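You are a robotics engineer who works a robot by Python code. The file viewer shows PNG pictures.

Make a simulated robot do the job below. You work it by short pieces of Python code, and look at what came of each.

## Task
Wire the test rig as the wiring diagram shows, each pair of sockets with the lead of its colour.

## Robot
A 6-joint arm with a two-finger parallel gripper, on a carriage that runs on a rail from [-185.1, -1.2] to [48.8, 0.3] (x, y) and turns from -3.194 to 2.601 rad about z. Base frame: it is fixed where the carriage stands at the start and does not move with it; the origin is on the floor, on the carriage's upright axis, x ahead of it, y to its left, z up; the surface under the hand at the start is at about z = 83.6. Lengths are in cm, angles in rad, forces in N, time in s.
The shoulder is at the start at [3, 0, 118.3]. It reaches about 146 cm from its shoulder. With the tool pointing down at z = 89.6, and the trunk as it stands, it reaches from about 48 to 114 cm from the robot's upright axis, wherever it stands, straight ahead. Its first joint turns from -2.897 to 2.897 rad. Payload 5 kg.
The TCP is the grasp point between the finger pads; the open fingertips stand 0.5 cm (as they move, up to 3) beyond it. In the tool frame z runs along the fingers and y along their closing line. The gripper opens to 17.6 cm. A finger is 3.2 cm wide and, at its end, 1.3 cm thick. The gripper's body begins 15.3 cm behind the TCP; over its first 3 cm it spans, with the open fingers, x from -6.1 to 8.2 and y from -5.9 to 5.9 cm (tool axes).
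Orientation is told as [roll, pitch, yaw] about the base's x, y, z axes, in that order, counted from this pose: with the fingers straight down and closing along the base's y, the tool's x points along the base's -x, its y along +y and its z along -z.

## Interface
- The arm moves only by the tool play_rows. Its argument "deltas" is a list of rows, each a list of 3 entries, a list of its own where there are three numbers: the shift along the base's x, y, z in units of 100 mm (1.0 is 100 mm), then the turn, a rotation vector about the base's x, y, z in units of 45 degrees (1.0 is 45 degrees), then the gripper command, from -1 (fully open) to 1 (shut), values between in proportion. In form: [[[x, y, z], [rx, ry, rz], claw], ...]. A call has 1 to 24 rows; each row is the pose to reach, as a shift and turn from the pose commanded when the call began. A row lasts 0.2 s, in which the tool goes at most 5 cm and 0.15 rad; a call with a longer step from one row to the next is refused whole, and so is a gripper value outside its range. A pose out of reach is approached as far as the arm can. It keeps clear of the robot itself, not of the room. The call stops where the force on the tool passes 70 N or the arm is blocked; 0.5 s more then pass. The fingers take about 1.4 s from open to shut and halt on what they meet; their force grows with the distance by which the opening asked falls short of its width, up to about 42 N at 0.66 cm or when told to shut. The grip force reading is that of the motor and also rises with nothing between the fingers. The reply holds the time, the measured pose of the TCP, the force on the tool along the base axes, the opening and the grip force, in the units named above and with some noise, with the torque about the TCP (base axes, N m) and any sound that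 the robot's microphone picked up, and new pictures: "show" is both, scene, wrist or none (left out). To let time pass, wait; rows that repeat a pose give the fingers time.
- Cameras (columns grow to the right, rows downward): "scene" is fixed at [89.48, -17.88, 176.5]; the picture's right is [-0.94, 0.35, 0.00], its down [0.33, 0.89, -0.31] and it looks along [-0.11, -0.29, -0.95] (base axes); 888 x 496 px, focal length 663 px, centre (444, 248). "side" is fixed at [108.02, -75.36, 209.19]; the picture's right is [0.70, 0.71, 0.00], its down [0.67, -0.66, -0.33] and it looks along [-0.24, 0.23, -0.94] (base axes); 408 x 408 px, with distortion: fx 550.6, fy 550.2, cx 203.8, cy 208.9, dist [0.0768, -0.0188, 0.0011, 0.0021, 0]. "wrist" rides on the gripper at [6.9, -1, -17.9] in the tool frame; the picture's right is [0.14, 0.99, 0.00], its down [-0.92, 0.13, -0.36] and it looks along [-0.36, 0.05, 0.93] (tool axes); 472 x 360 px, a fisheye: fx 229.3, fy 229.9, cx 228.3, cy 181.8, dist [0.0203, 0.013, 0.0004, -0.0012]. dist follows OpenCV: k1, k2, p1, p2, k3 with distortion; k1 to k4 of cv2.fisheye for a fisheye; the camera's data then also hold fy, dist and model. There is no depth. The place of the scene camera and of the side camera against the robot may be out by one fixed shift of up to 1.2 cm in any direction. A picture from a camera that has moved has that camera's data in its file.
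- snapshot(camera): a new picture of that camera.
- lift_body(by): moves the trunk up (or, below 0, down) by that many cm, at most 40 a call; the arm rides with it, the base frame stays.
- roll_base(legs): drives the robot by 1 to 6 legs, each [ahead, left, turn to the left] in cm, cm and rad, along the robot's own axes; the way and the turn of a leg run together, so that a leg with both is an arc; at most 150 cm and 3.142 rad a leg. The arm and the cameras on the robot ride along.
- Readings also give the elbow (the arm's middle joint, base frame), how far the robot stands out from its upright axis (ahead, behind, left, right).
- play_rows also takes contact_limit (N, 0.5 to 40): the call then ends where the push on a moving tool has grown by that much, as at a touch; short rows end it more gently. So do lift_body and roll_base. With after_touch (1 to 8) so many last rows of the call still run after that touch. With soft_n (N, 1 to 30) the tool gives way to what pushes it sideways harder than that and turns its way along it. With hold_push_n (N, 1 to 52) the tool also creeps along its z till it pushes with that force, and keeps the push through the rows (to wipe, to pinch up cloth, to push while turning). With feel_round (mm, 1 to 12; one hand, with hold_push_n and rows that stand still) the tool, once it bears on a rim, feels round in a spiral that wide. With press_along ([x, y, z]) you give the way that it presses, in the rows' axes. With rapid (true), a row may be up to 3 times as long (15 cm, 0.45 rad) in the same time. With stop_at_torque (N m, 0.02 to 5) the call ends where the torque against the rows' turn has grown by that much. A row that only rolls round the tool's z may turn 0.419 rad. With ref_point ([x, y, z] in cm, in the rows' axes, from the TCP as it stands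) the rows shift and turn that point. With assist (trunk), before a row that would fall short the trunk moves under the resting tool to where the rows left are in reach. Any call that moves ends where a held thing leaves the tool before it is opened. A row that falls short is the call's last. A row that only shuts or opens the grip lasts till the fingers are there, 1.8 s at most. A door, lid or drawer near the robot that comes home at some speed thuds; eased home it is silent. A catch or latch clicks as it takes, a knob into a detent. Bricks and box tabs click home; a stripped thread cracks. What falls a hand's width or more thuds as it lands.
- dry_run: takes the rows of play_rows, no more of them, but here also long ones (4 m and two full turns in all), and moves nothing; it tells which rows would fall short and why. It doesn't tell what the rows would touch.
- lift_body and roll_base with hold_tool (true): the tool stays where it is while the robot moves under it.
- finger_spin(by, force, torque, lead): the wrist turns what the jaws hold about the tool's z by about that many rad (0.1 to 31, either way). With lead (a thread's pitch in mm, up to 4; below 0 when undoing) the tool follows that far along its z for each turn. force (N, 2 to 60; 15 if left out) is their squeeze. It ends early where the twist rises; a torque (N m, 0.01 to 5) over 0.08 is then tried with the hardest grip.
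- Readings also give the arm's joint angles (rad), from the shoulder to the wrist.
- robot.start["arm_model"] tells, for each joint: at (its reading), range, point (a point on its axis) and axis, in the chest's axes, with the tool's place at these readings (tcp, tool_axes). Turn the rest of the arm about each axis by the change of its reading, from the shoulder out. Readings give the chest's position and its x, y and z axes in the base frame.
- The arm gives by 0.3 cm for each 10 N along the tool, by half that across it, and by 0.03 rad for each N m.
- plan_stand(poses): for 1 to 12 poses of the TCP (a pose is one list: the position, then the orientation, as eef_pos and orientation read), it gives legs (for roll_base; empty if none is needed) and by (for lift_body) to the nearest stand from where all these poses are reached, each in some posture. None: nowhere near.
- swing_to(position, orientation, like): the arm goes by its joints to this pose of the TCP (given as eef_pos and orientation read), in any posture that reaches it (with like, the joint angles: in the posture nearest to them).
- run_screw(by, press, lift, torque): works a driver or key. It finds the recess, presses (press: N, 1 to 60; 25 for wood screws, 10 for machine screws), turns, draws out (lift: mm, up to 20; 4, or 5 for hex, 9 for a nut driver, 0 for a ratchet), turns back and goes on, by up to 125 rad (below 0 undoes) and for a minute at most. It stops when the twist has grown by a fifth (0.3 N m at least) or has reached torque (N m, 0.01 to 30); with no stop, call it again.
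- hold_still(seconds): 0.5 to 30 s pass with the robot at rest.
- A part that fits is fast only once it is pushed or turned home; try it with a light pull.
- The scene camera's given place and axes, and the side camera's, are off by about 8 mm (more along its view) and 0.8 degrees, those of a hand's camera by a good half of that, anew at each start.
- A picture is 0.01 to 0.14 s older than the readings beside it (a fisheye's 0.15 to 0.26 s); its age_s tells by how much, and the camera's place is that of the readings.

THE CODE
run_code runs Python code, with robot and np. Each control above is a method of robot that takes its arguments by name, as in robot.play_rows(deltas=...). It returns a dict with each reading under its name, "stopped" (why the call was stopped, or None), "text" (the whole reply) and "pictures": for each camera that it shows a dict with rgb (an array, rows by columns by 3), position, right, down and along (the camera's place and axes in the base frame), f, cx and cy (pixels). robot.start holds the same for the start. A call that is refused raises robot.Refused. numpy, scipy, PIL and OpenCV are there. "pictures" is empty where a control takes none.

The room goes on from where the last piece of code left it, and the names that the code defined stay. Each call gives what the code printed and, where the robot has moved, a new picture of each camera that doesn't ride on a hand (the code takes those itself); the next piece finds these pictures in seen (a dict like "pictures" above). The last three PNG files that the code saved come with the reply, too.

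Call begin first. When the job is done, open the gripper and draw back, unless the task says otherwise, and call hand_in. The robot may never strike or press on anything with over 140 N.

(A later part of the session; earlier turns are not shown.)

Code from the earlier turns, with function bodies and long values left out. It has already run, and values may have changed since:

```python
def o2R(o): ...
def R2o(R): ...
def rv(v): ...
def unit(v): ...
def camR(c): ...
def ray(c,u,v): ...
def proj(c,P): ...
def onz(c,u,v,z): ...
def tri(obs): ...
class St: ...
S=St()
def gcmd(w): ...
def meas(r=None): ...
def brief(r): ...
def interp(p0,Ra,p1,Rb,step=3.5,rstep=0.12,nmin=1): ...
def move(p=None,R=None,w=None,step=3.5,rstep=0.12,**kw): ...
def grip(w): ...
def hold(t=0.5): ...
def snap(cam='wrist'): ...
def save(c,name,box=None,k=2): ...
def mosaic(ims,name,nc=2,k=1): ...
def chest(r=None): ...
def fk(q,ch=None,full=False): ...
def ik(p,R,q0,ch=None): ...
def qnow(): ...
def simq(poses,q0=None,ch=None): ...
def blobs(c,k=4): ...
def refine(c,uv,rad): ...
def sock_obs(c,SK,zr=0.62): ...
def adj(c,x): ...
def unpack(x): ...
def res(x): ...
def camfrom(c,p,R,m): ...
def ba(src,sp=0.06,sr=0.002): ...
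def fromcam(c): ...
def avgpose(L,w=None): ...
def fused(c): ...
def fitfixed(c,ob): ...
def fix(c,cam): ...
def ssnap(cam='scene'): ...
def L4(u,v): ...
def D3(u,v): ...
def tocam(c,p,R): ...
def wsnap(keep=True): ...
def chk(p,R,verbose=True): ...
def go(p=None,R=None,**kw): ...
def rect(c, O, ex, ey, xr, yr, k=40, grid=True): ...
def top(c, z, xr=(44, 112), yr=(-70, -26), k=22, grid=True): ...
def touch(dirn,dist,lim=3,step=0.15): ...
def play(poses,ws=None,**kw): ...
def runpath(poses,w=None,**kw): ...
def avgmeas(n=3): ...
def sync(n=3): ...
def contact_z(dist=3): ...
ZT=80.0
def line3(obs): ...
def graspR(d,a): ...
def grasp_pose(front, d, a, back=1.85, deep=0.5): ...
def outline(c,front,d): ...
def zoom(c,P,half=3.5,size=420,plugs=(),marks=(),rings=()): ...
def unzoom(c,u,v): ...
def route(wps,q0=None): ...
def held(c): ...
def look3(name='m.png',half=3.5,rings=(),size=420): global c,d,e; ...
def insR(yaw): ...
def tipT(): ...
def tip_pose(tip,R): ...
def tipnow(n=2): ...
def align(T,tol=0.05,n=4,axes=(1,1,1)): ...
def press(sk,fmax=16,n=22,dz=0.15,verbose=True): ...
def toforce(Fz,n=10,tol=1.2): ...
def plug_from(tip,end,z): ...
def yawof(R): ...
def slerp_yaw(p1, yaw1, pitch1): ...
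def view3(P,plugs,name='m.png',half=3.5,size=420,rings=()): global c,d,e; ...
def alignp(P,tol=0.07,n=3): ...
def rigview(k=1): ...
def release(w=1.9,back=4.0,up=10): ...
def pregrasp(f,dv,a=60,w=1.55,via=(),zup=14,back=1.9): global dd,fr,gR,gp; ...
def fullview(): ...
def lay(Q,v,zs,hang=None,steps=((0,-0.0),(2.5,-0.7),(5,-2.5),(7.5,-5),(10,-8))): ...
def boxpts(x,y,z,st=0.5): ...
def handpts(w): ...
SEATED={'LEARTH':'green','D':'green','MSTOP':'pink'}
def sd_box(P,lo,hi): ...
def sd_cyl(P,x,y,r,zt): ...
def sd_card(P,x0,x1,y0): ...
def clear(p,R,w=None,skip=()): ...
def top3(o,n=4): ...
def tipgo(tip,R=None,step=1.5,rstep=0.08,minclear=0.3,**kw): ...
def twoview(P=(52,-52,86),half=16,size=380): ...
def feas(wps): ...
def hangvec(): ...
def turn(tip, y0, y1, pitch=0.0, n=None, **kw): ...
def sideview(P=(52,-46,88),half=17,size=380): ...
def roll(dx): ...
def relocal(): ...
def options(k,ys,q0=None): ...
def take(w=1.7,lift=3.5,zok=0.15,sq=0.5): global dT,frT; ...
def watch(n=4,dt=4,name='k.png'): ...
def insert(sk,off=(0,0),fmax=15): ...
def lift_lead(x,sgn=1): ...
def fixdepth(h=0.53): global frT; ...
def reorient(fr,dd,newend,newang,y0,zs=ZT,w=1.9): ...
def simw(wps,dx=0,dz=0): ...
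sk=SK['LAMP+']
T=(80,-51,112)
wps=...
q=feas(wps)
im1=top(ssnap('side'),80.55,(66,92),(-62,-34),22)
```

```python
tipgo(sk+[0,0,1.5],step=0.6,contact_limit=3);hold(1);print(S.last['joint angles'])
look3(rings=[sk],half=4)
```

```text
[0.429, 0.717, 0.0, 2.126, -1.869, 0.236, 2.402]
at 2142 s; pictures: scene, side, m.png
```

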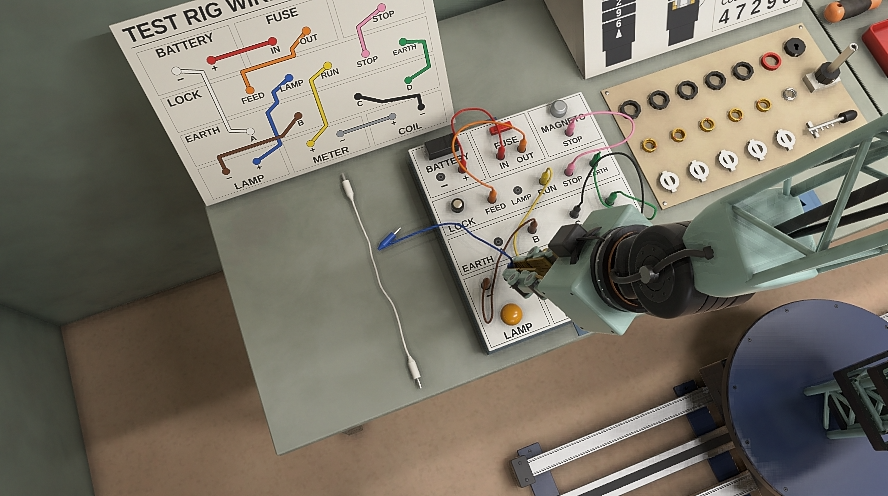

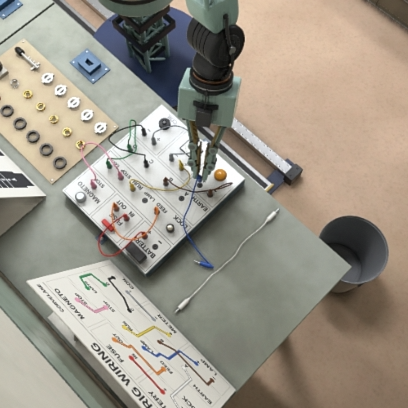

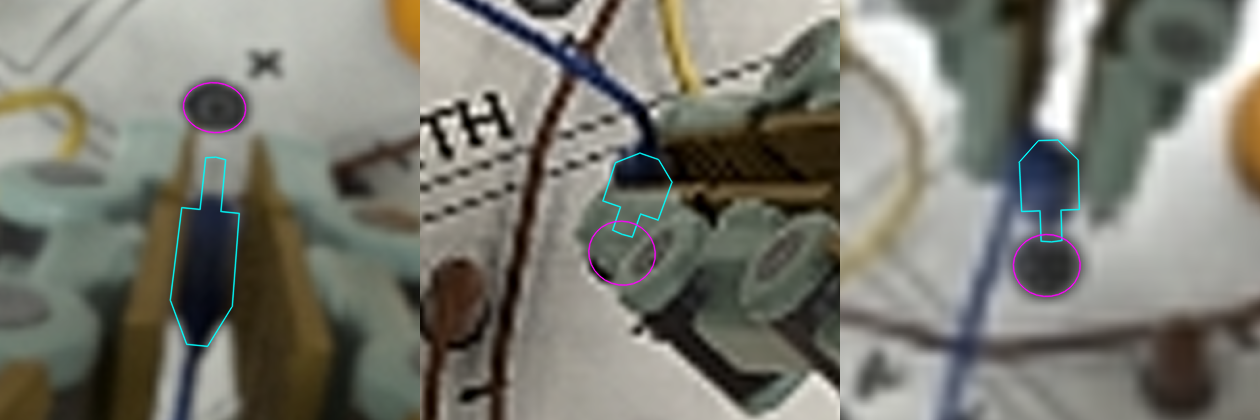

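```python
ok=insert(sk);print(ok)
look3(rings=[sk],half=4)
```

```text
aligned [-0.009 -0.048  0.   ] [-0.004  0.005 -1.   ] [-0.09  0.19 -0.29]
touch True [-0.008  0.006 -0.216] [-0.56  -1.295  0.7  ]
SOUND heard snap
[[ 0.06 -0.04 -0.21 -1.54 -0.69  2.92]
 [-0.03 -0.05 -1.65 -2.34  0.4   6.32]
 [-0.04 -0.08 -1.74 -0.96  0.67  9.87]
 [-0.05 -0.06 -1.8  -1.02  0.35 12.13]
 [-0.01 -0.1  -1.77 -1.13  1.87 16.62]]
snap at -1.647010598948583 torque [-0.288 -0.135] if all on plug [-0.231 -0.142] w 0.98
True
at 2169 s; pictures: scene, side, m.png
```

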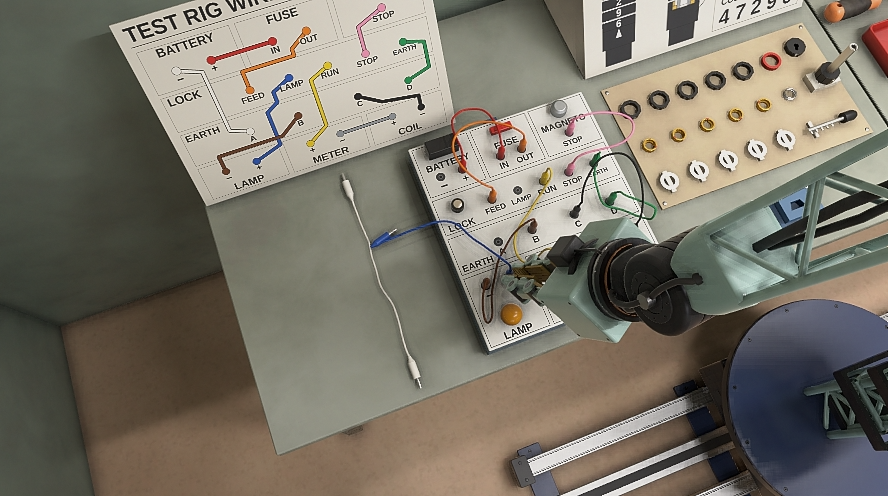

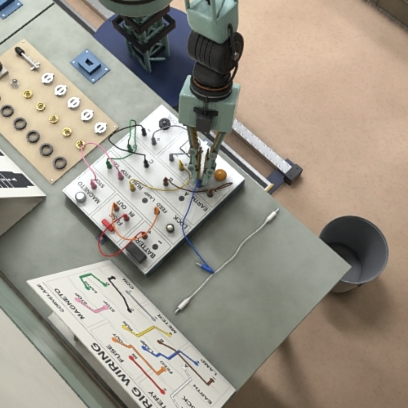

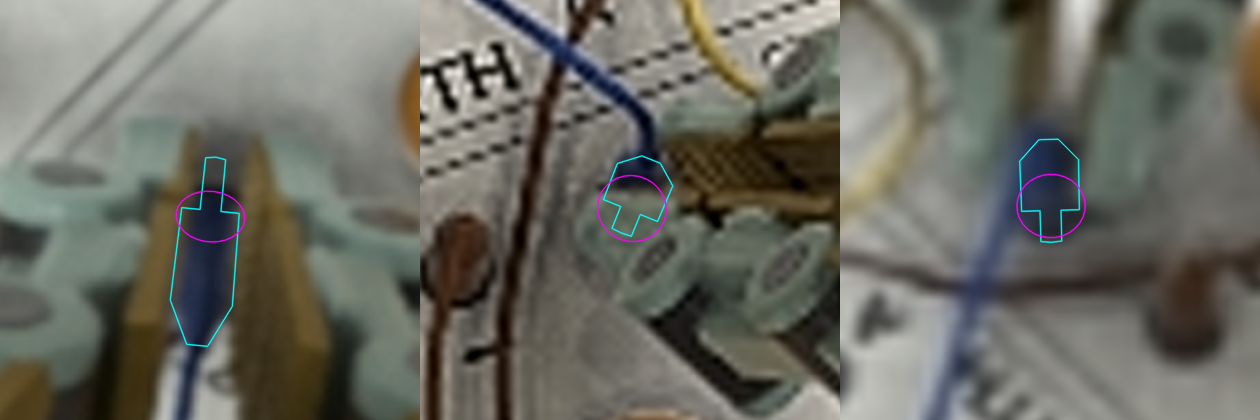

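```python
release(1.7);SEATED['LAMP+']='blue'
q=route([(S.p+[0,0,4],o2R((0,0,-1.0))),((68,-42,104),o2R((0,0,0)))]);print(q)
go(S.p+[0,0,4],o2R((0,0,-1.0)),rstep=0.06);go((64,-42,104),o2R((0,0,0)));hold(1)
d=ssnap();e=ssnap('side')
mosaic([top(d,80.55,(76,92),(-59,-44),42),top(e,80.55,(76,92),(-59,-44),42)],'m.png',2)
```

```text
t 2180.6 p [67.53, -35.89, 101.02] o [-0.001, -0.432, -0.997] F [0.0, 0.5, 0.5] T [-0.06, -0.01, 0.01] w 1.64 gf 0.1 stop None
{'ok': True, 'marg': array([2.286, 1.437, 0.411, 1.63 , 1.251, 1.23 ]), 'dq': np.float64(0.6398349897394204), 'q5': np.float64(0.251), 'q': array([ 0.576,  0.622,  1.763,  0.   ,  0.756, -0.578])}
at 2187 s; pictures: scene, side, m.png
```

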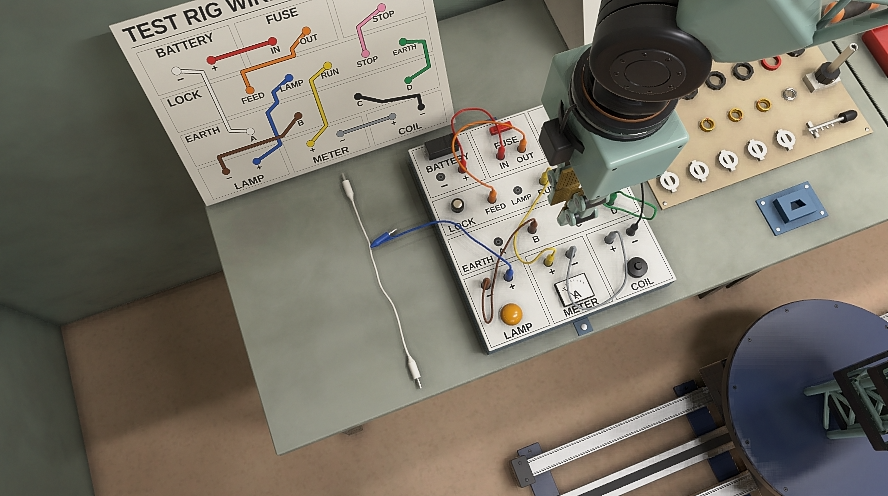

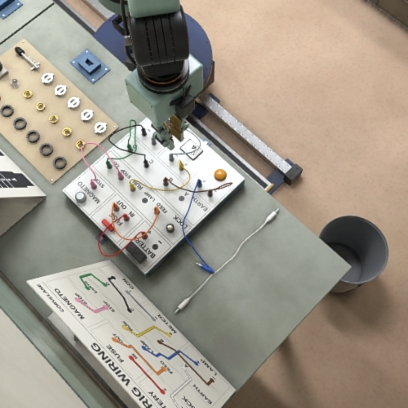

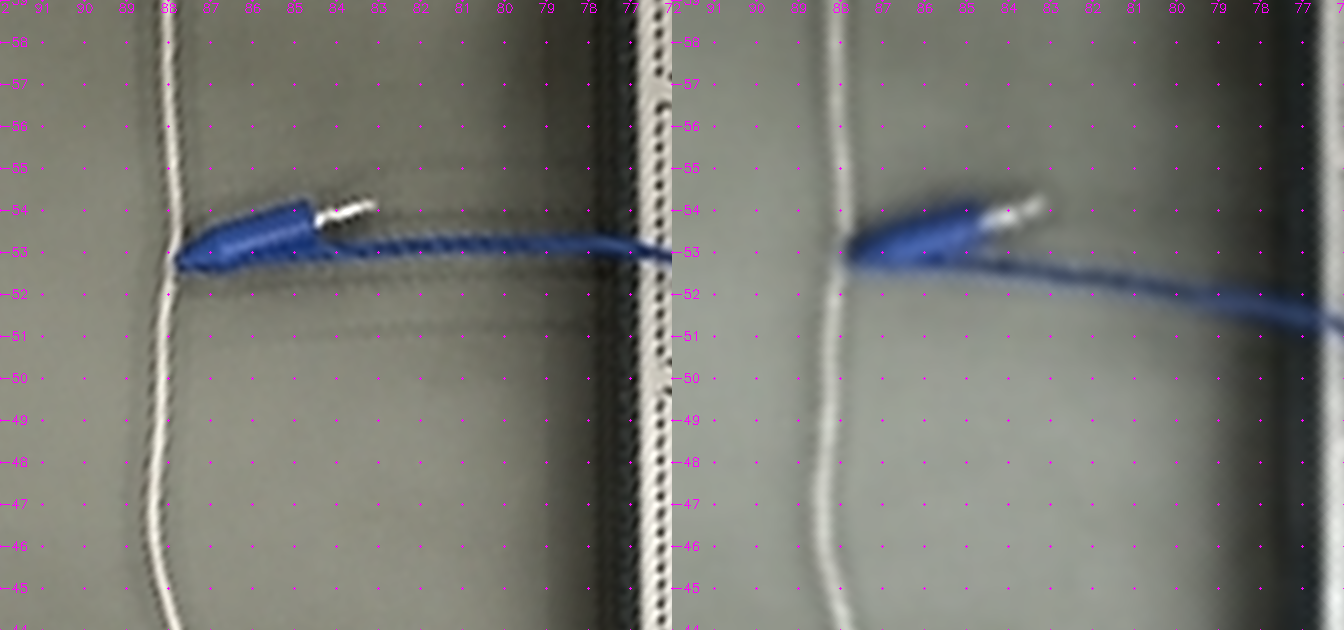

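```python
fr=np.array([84.58,-53.8,80.55]);dd=unit(np.array([84.58-87.8,-53.8+52.7,0]));psi=np.arctan2(-dd[1],-dd[0]);print(dd,psi)
R=o2R((0,0,psi));ZP=ZT+2.95+0.15
P0=np.r_[(fr+dd*4.3)[:2],ZP];Pst=P0+np.array([0.3,-1.6,0])
print(P0,top3(clear(P0,R,2.0),4),top3(clear(Pst,R,2.0),4))
grip(2.0);go(Pst+[0,0,19],R);go(Pst+[0,0,4],step=1.2,contact_limit=3);alignp(Pst)
r=move(Pst,step=0.4,contact_limit=3);brief(r);assert not r['stopped']
r=move(P0,step=0.4,contact_limit=3);brief(r)
view3(fr,[(fr,dd)])
```

```text
[-0.946 -0.323  0.   ] 0.3291853616418391
[ 80.511 -55.19   83.1  ] [('rig', 0.42), ('lock', 3.14), ('battery', 6.23), ('BAT+', 8.55)] [('rig', 0.7), ('lock', 3.6), ('battery', 5.93), ('BAT+', 8.2)]
t 2200.7 p [80.79, -56.71, 83.07] o [-0.003, 0.002, 0.325] F [0.9, -0.6, 0.1] T [0.05, -0.02, -0.02] w 1.99 gf 0.0 stop None
t 2202.2 p [80.46, -55.1, 83.06] o [-0.004, 0.0, 0.325] F [-0.8, 0.1, 0.7] T [0.01, 0.03, 0.01] w 1.99 gf 0.1 stop None
at 2203 s; pictures: scene, side, m.png
```

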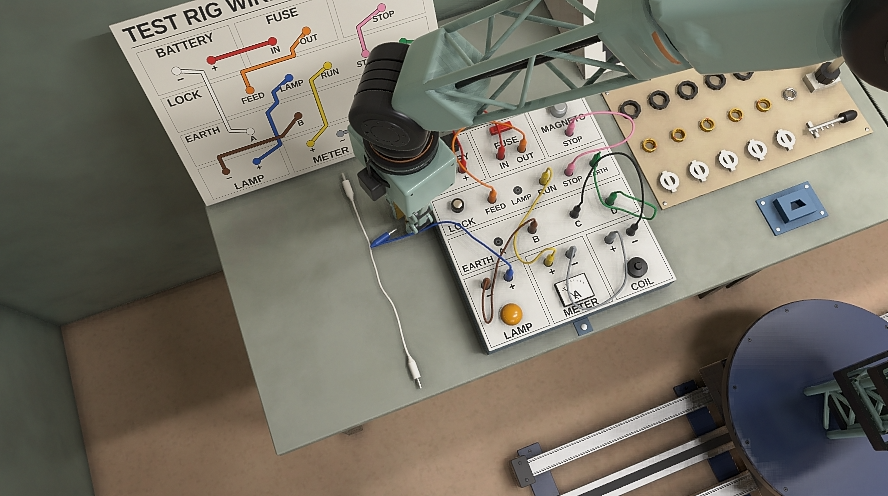

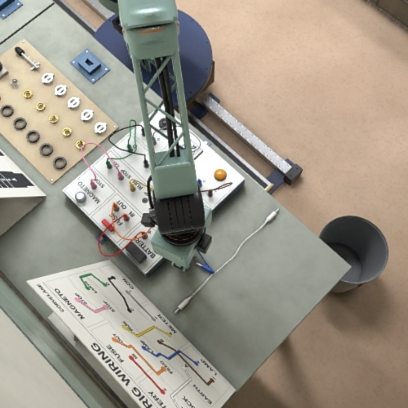

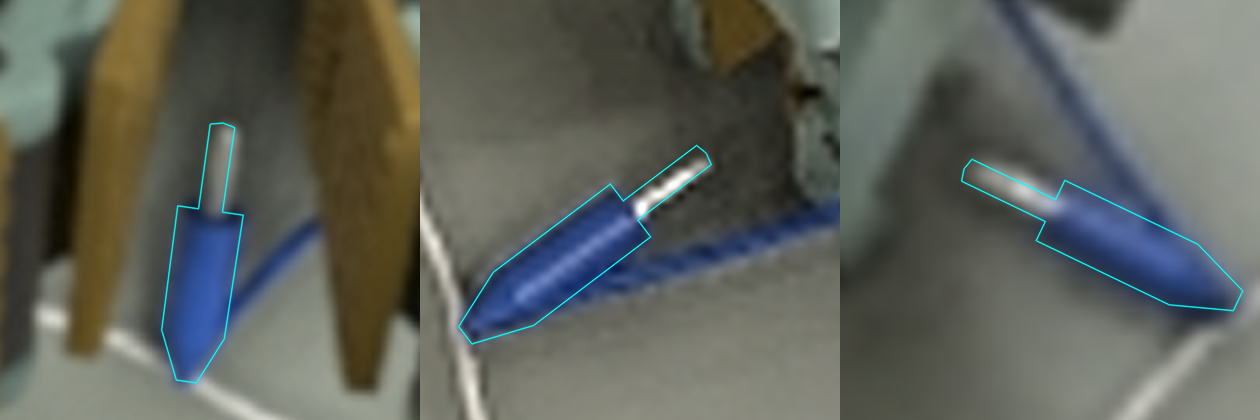

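```python
P1=np.r_[(fr+dd*1.8)[:2],ZP]
r=move(P1,step=0.25,contact_limit=3);brief(r);hold(0.5)
view3(fr,[(fr,dd)],half=4.5)
```

```text
t 2205.1 p [82.96, -54.29, 83.06] o [-0.004, 0.002, 0.325] F [-0.1, -0.1, 0.3] T [-0.02, 0.02, -0.01] w 1.99 gf 0.0 stop None
at 2206 s; pictures: scene, side, m.png
```

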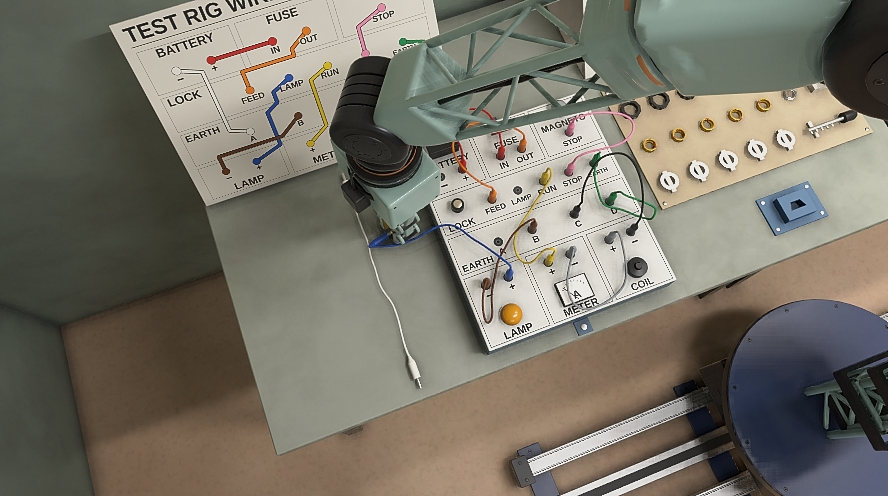

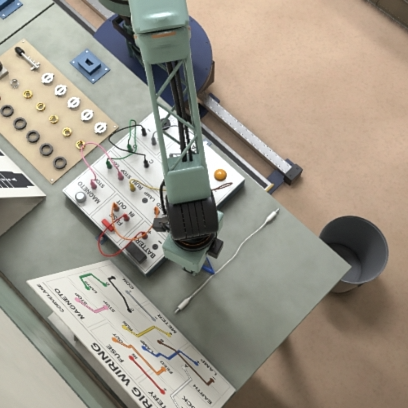

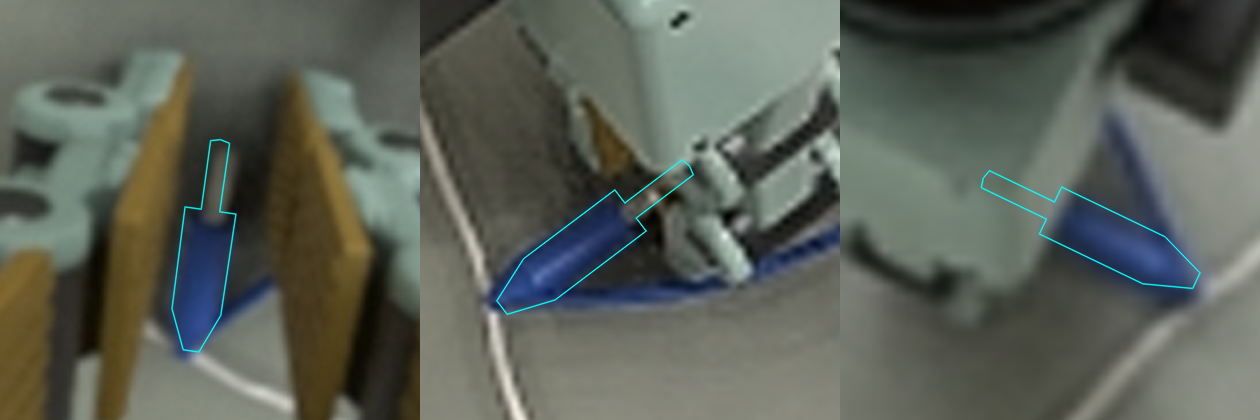

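```python
P1=np.r_[(fr-dd*0.15)[:2],ZP]
r=move(P1,step=0.2,contact_limit=3);brief(r);hold(0.5)
view3(fr,[(fr,dd)],half=4.5)
```

```text
t 2208.6 p [84.64, -53.69, 83.31] o [-0.004, 0.002, 0.325] F [0.1, 1.3, -0.5] T [0.0, 0.01, 0.0] w 1.99 gf 0.0 stop None
at 2210 s; pictures: scene, side, m.png
```

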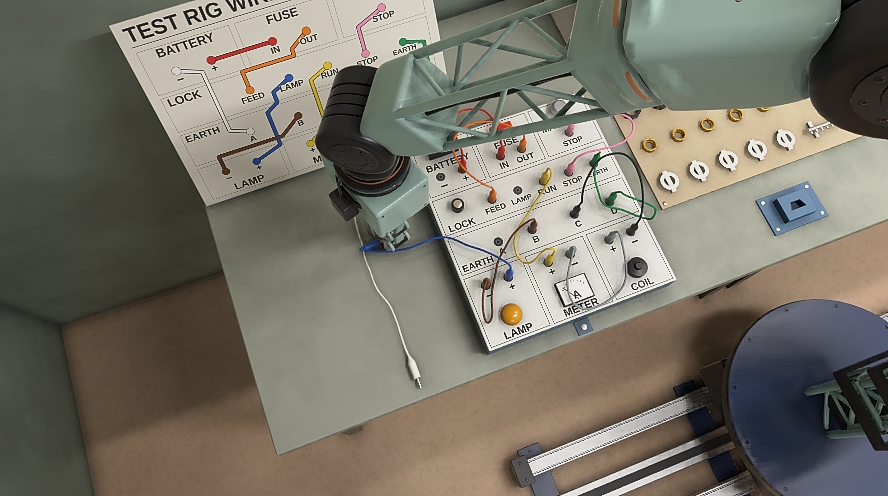

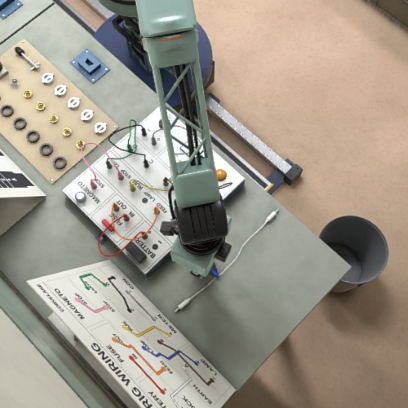

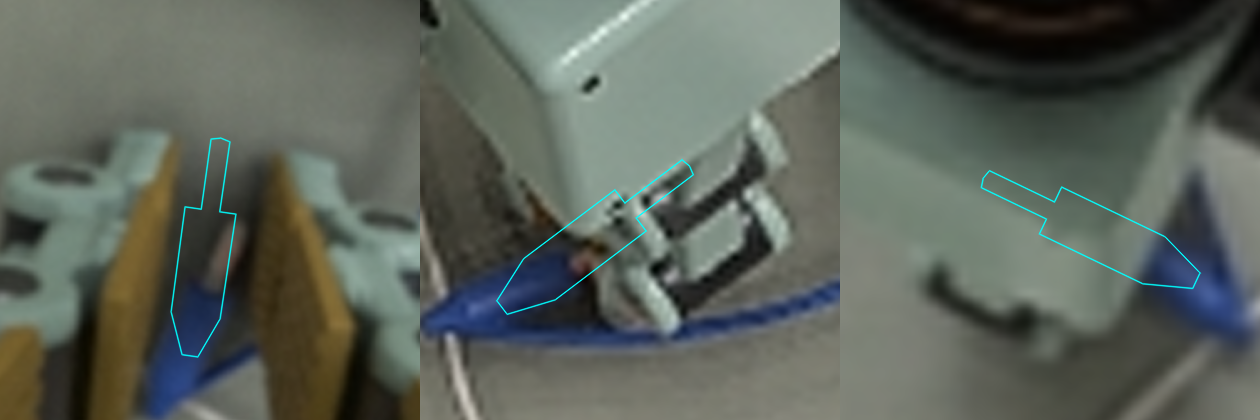

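```python
alignp(P1);move(P1,step=0.2,contact_limit=3);print(avgmeas(1))
r=grip(0.2);r=hold(0.5);brief(r)
view3(fr-dd*1.7,[(fr-dd*1.7,dd)],half=4.5)
R2=o2R((0,0,np.radians(85)));P2=np.array([83.2,-61.2,ZP]);print(top3(clear(P2,R2,2.0),4))
```

```text
(array([ 84.784, -53.615,  83.111]), array([[-0.948, -0.32 ,  0.001],
       [-0.32 ,  0.948, -0.004],
       [ 0.   , -0.005, -1.   ]]), array([ 0.13, -0.02, -0.19]))
t 2216.4 p [84.78, -53.6, 83.2] o [-0.004, 0.0, 0.325] F [-0.2, -1.4, 2.7] T [-0.03, -0.05, -0.03] w 0.0 gf 30.1 stop None mean force: [-0.61, -0.9, 3.28]
[('rig', 1.98), ('battery', 4.67), ('card', 5.41), ('lock', 7.98)]
at 2217 s; pictures: scene, side, m.png
```

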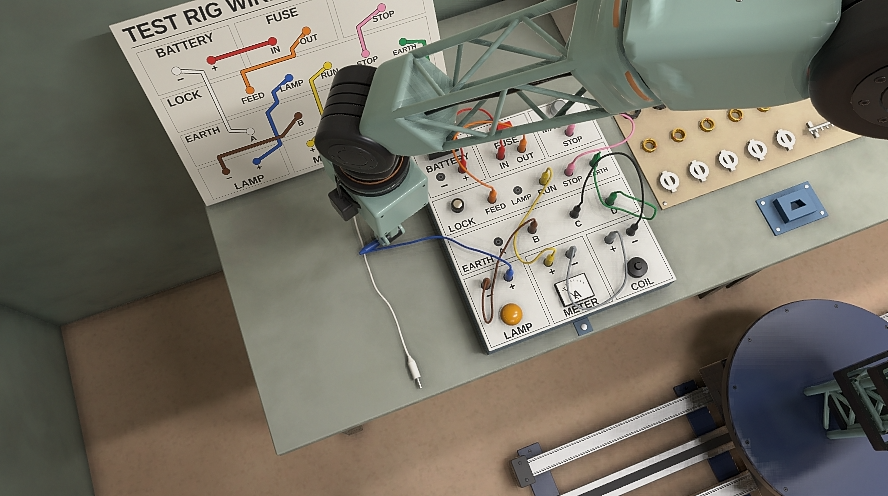

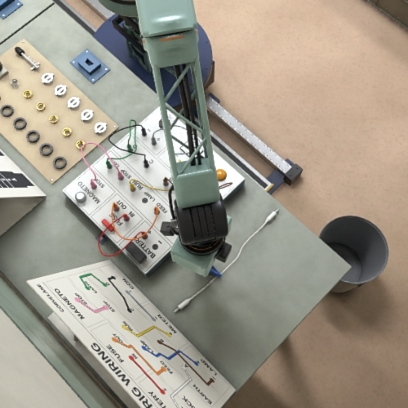

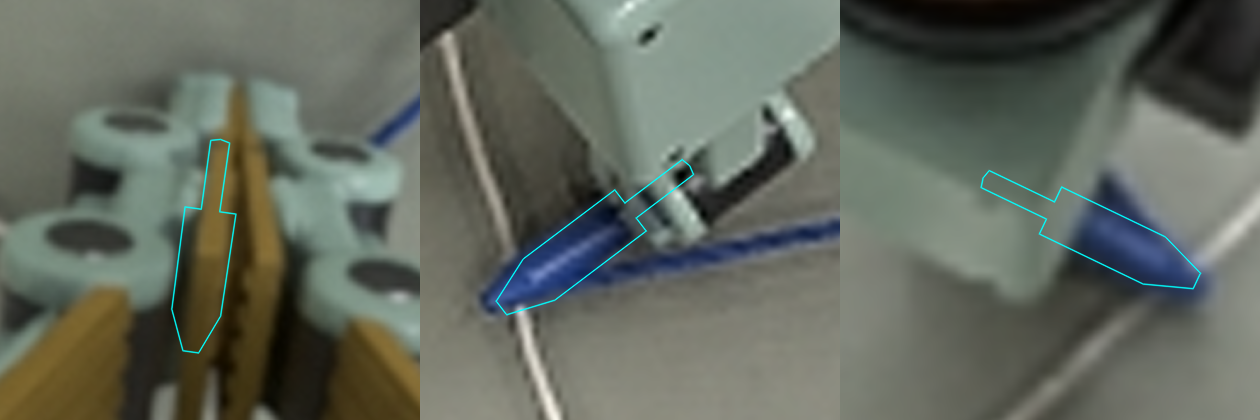

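```python
r=move(S.p+[0,0,0.3],step=0.15);brief(hold(0.5))
r=move(S.p+dd*2.5,step=0.3,contact_limit=3);brief(hold(0.5))
view3(fr,[(fr+dd*0.8,dd)],half=4.5)
```

```text
STOPPED stopped in row 2: the held thing left the tool; the commanded pose is now the measured one
t 2218.6 p [84.64, -53.77, 83.5] o [-0.004, 0.0, 0.325] F [0.1, 0.2, -0.6] T [-0.03, 0.06, 0.01] w 0.0 gf 32.1 stop None mean force: [0.14, -0.06, 0.12]
t 2221.2 p [82.56, -54.4, 83.52] o [-0.004, 0.0, 0.325] F [-1.3, -1.3, 0.5] T [0.0, -0.01, 0.0] w 0.0 gf 32.1 stop None mean force: [0.06, -0.81, -0.24]
at 2222 s; pictures: scene, side, m.png
```

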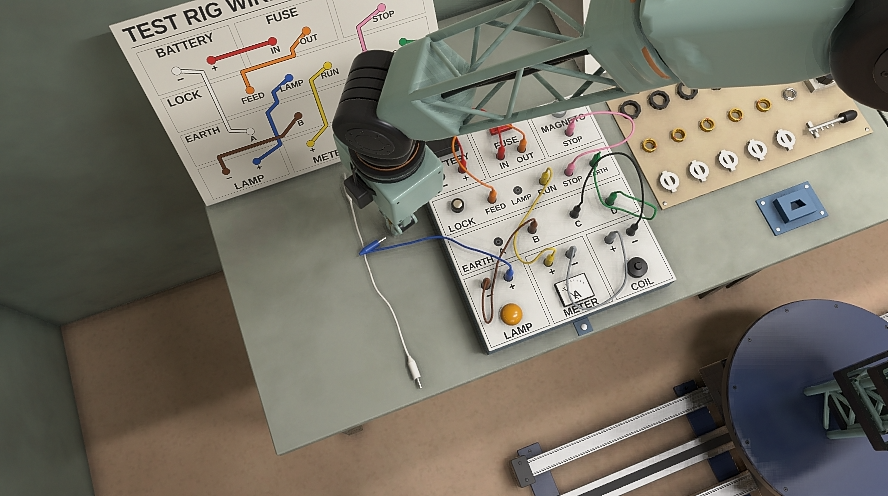

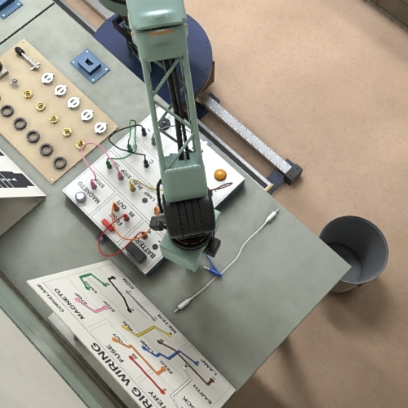

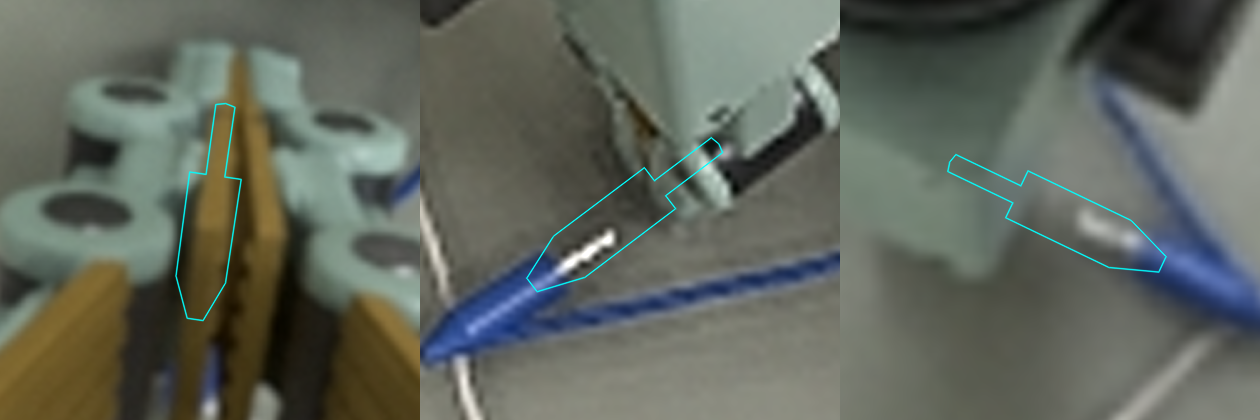

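```python
r=move(S.p+[0,-1,5],step=0.8,contact_limit=3);assert not r['stopped']
go(S.p+[0,0,16]);grip(2.0);go((66,-46,106));hold(1)
d=ssnap();e=ssnap('side')
mosaic([top(d,80.55,(76,92),(-60,-45),42),top(e,80.55,(76,92),(-60,-45),42)],'m.png',2)
```

```text
at 2229 s; pictures: scene, side, m.png
```

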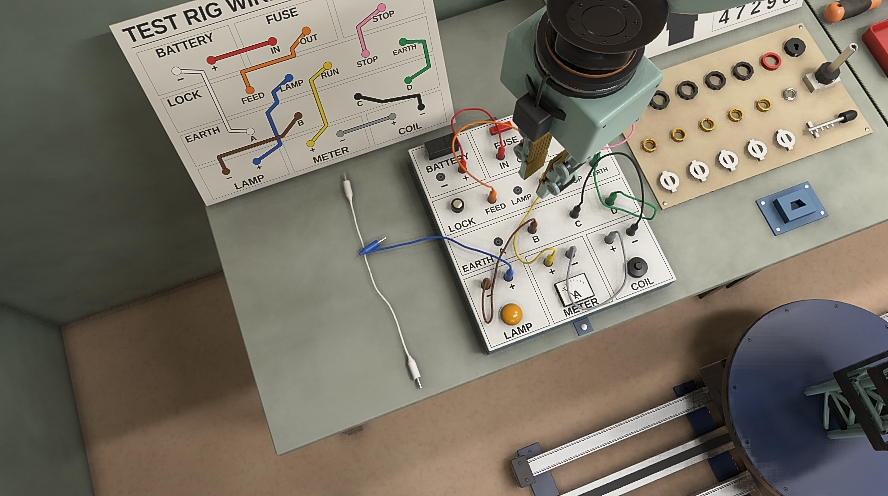

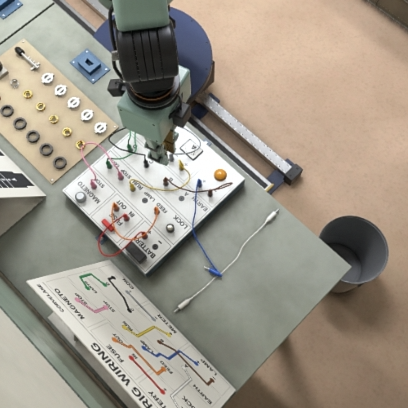

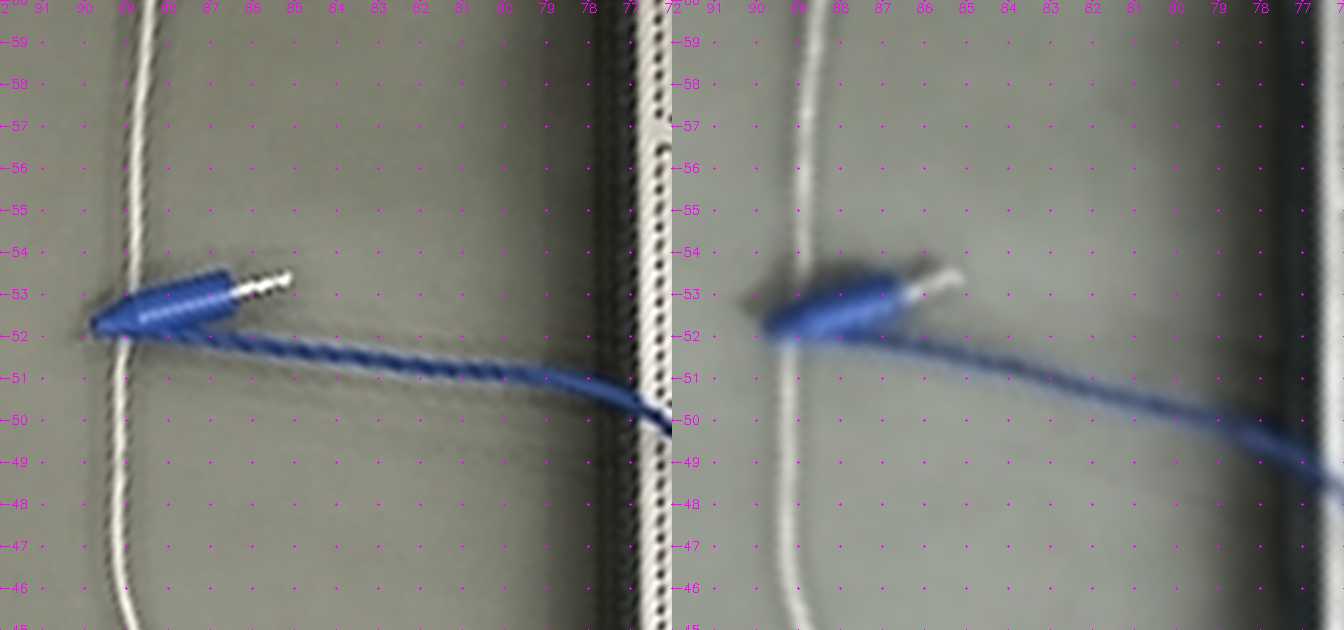

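```python
fr=np.array([86.5,-53.05,80.55]);dd=unit(np.array([86.5-89.85,-53.05+52.25,0]));psi=np.arctan2(-dd[1],-dd[0]);print(dd,psi)
R=o2R((0,0,psi));P1=np.r_[(fr-dd*0.3)[:2],83.1]
grip(1.7);go(P1+[0,0,20],R);go(P1+[0,0,3],step=1.2,contact_limit=3);alignp(P1)
r=move(P1+[0,0,1.1],step=0.4,contact_limit=3);alignp(P1)
view3(fr,[(fr,dd)],half=4,name='a.png')
r=touch((0,0,-1),1.1,lim=2,step=0.1);print(bool(r['stopped']),avgmeas(2)[::2])
view3(fr,[(fr,dd)],half=4)
```

```text
[-0.973 -0.232  0.   ] 0.2344156757238104
False (array([ 86.774, -53.058,  83.111]), array([ 0.15 , -0.31 ,  1.515]))
at 2250 s; pictures: scene, side, a.png, m.png
```

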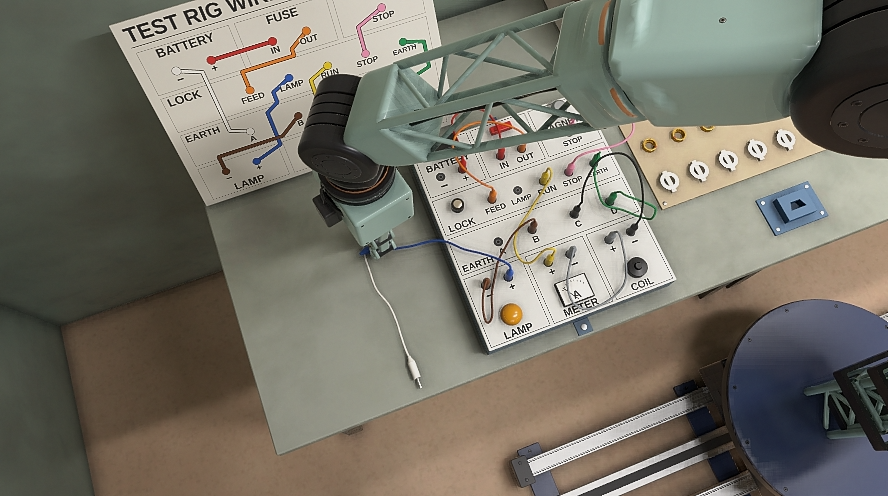

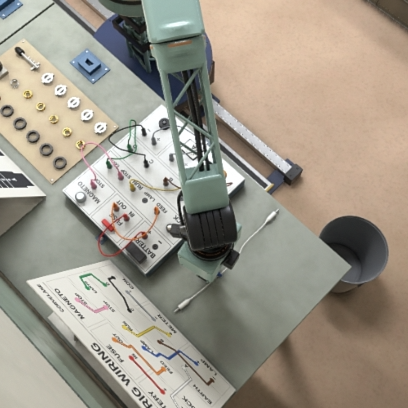

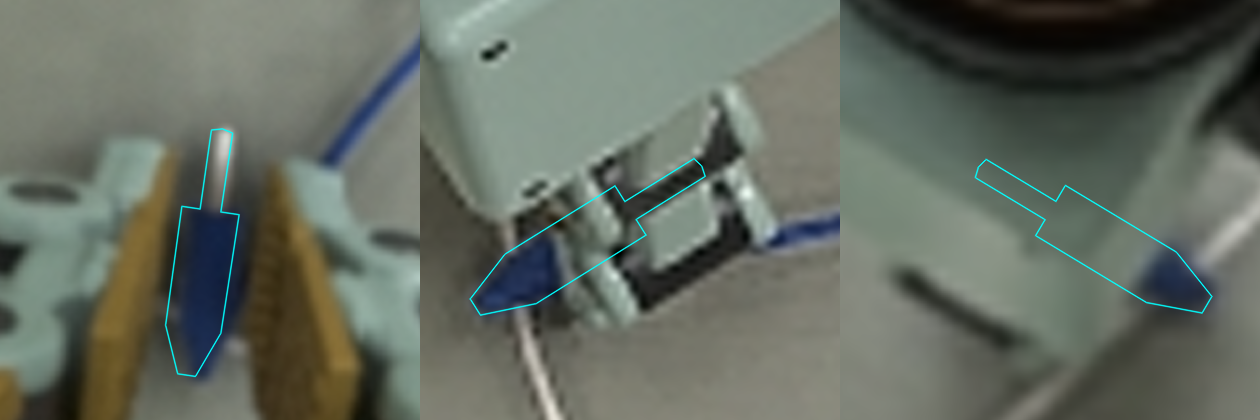

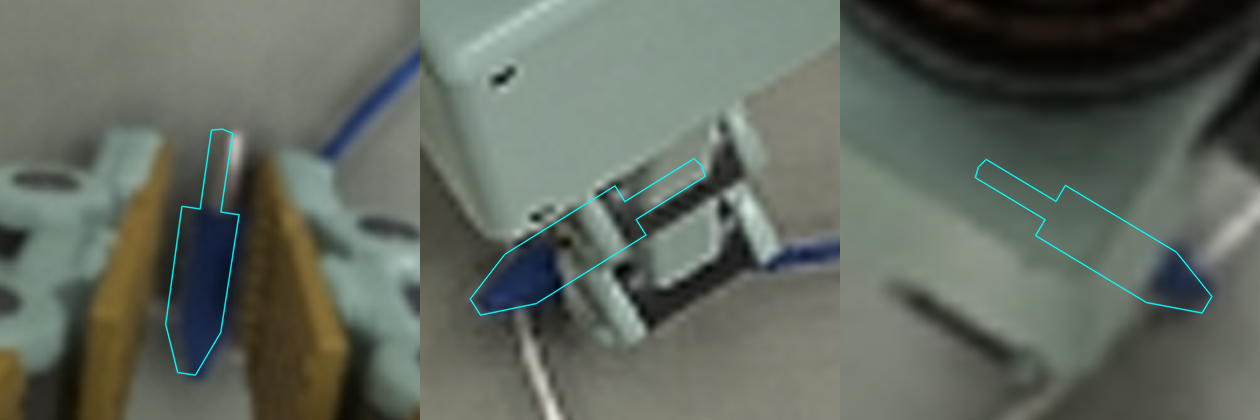

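```python
move(S.p+[0,0,0.05]);r=grip(0.62);r=hold(0.5);brief(r)
if 0.9<r['gripper_width']<1.2:
    r=move(S.p+[0,0,0.45],step=0.15);r=hold(0.5);brief(r)
    if r['gripper_width']>0.9:
        r=move(S.p+dd*2.5+[0,-1.5,0],step=0.3,contact_limit=3);brief(hold(0.5))
view3(S.p-[0,0,2.5],[],half=5)
```

```text
t 2252.0 p [86.91, -53.09, 83.16] o [-0.006, -0.001, 0.235] F [-1.1, -0.3, -0.5] T [0.0, 0.01, 0.02] w 0.99 gf 25.1 stop None mean force: [-0.29, -0.29, 0.1]
t 2253.8 p [86.81, -53.18, 83.54] o [-0.006, 0.0, 0.235] F [0.0, -0.8, 0.5] T [-0.01, 0.01, 0.0] w 0.99 gf 25.4 stop None mean force: [0.08, -0.38, 0.16]
t 2257.0 p [84.42, -55.24, 83.64] o [-0.007, -0.001, 0.235] F [0.0, -0.3, 0.3] T [0.0, -0.03, 0.02] w 0.99 gf 25.5 stop None mean force: [0.22, -0.04, -0.22]
at 2257 s; pictures: scene, side, m.png
```

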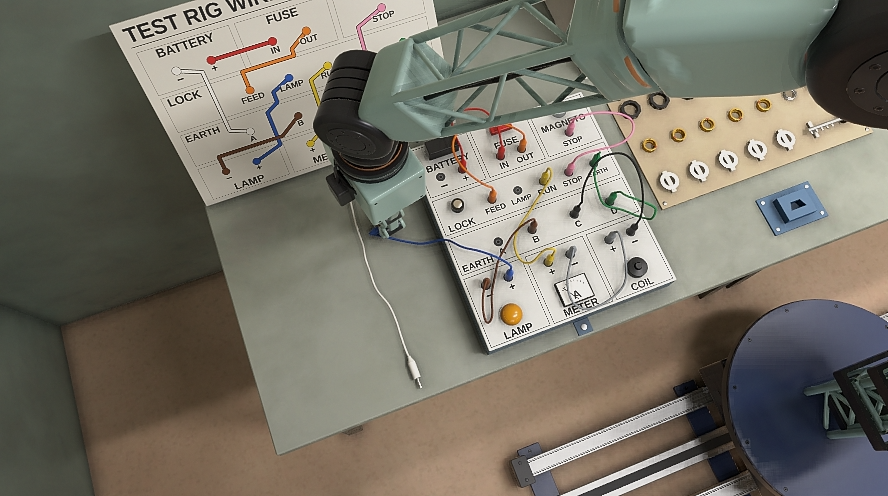

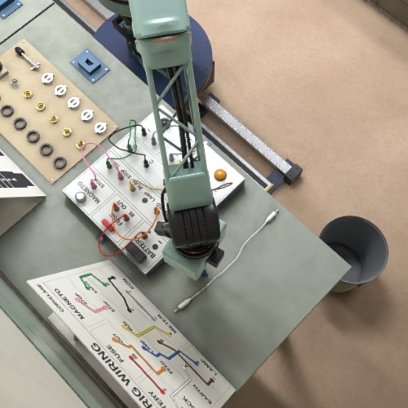

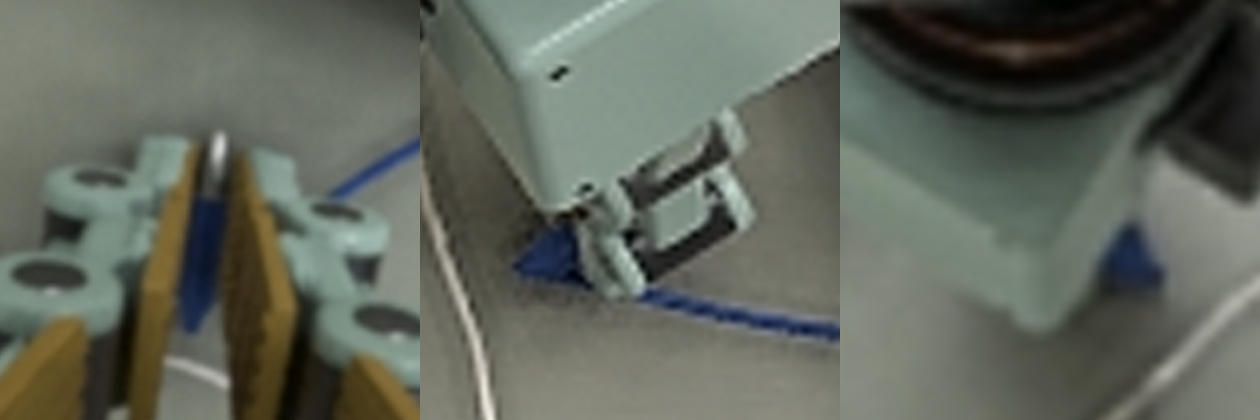

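```python
R2=o2R((0,0,np.radians(90)));P2=np.array([84.0,-61.1,S.p[2]]);print(top3(clear(P2,R2,1.9),3))
r=move(P2,R2,step=0.5,rstep=0.07,contact_limit=3);brief(r);assert not r['stopped']
r=move(np.r_[P2[:2],83.12],step=0.15,contact_limit=3);brief(r);hold(1.5)
grip(1.9);hold(1);r=move(S.p+[0,0,4],step=0.7,contact_limit=3);assert not r['stopped']
go(S.p+[0,4,16],step=2);go((70,-44,106),o2R((0,0,1.2)));hold(1)
d=ssnap();e=ssnap('side')
mosaic([top(d,80.55,(76,91),(-67,-52),45),top(e,80.55,(76,91),(-67,-52),45)],'m.png',2)
```

```text
[('rig', 3.03), ('battery', 5.65), ('card', 5.74)]
t 2261.9 p [84.14, -61.17, 83.62] o [-0.007, 0.0, 1.568] F [0.0, 1.0, -0.4] T [0.0, -0.05, 0.0] w 1.02 gf 25.4 stop None
t 2263.2 p [84.06, -61.13, 83.17] o [-0.006, -0.001, 1.567] F [-0.2, 0.8, -0.1] T [0.05, -0.01, 0.01] w 1.02 gf 25.6 stop None
at 2273 s; pictures: scene, side, m.png
```

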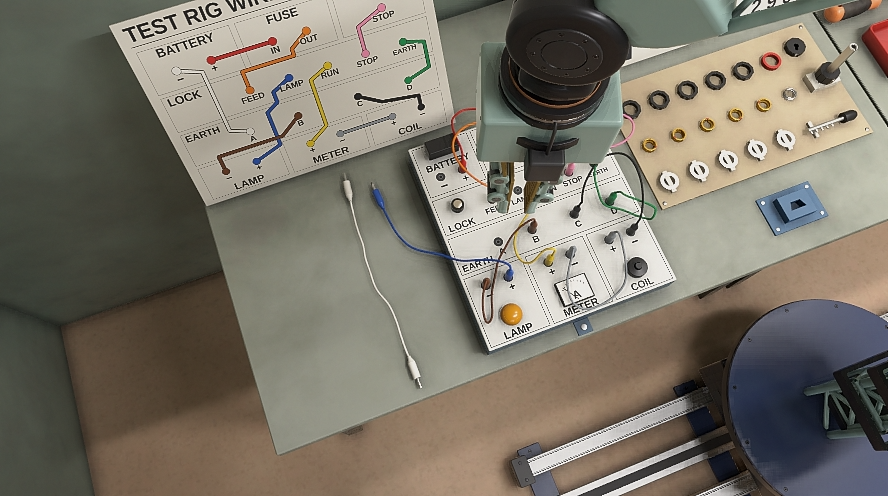

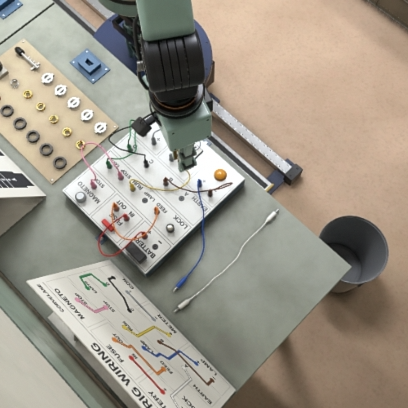

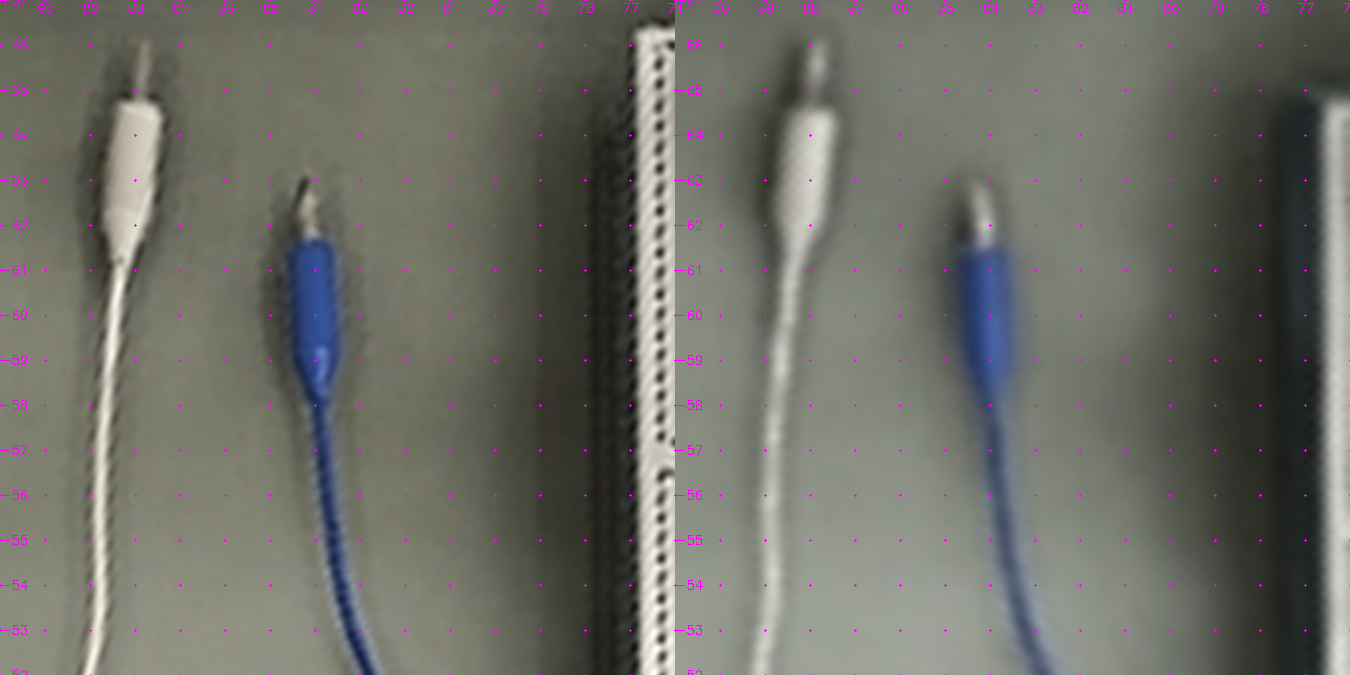

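```python
f=(84.12,-61.55,80.55);dv=(0.05,-1,0)
p_,R_=grasp_pose(f,dv,np.radians(63),1.7);print(top3(clear(p_,R_,1.55),4))
pregrasp(f,dv,63,1.55,via=[((82,-48,104),o2R((0,0.5,1.57)))],back=1.7)
```

```text
[('rig_body', 2.42), ('rig', 2.7), ('LAMP-', 2.84), ('table_body', 4.52)]
[0.    1.1   1.621] [ 0.344  1.17   1.573 -1.74   0.986 -0.444] 0.8836300000000001 0.18328091831443905
at 2282 s; pictures: scene, side, m.png
```

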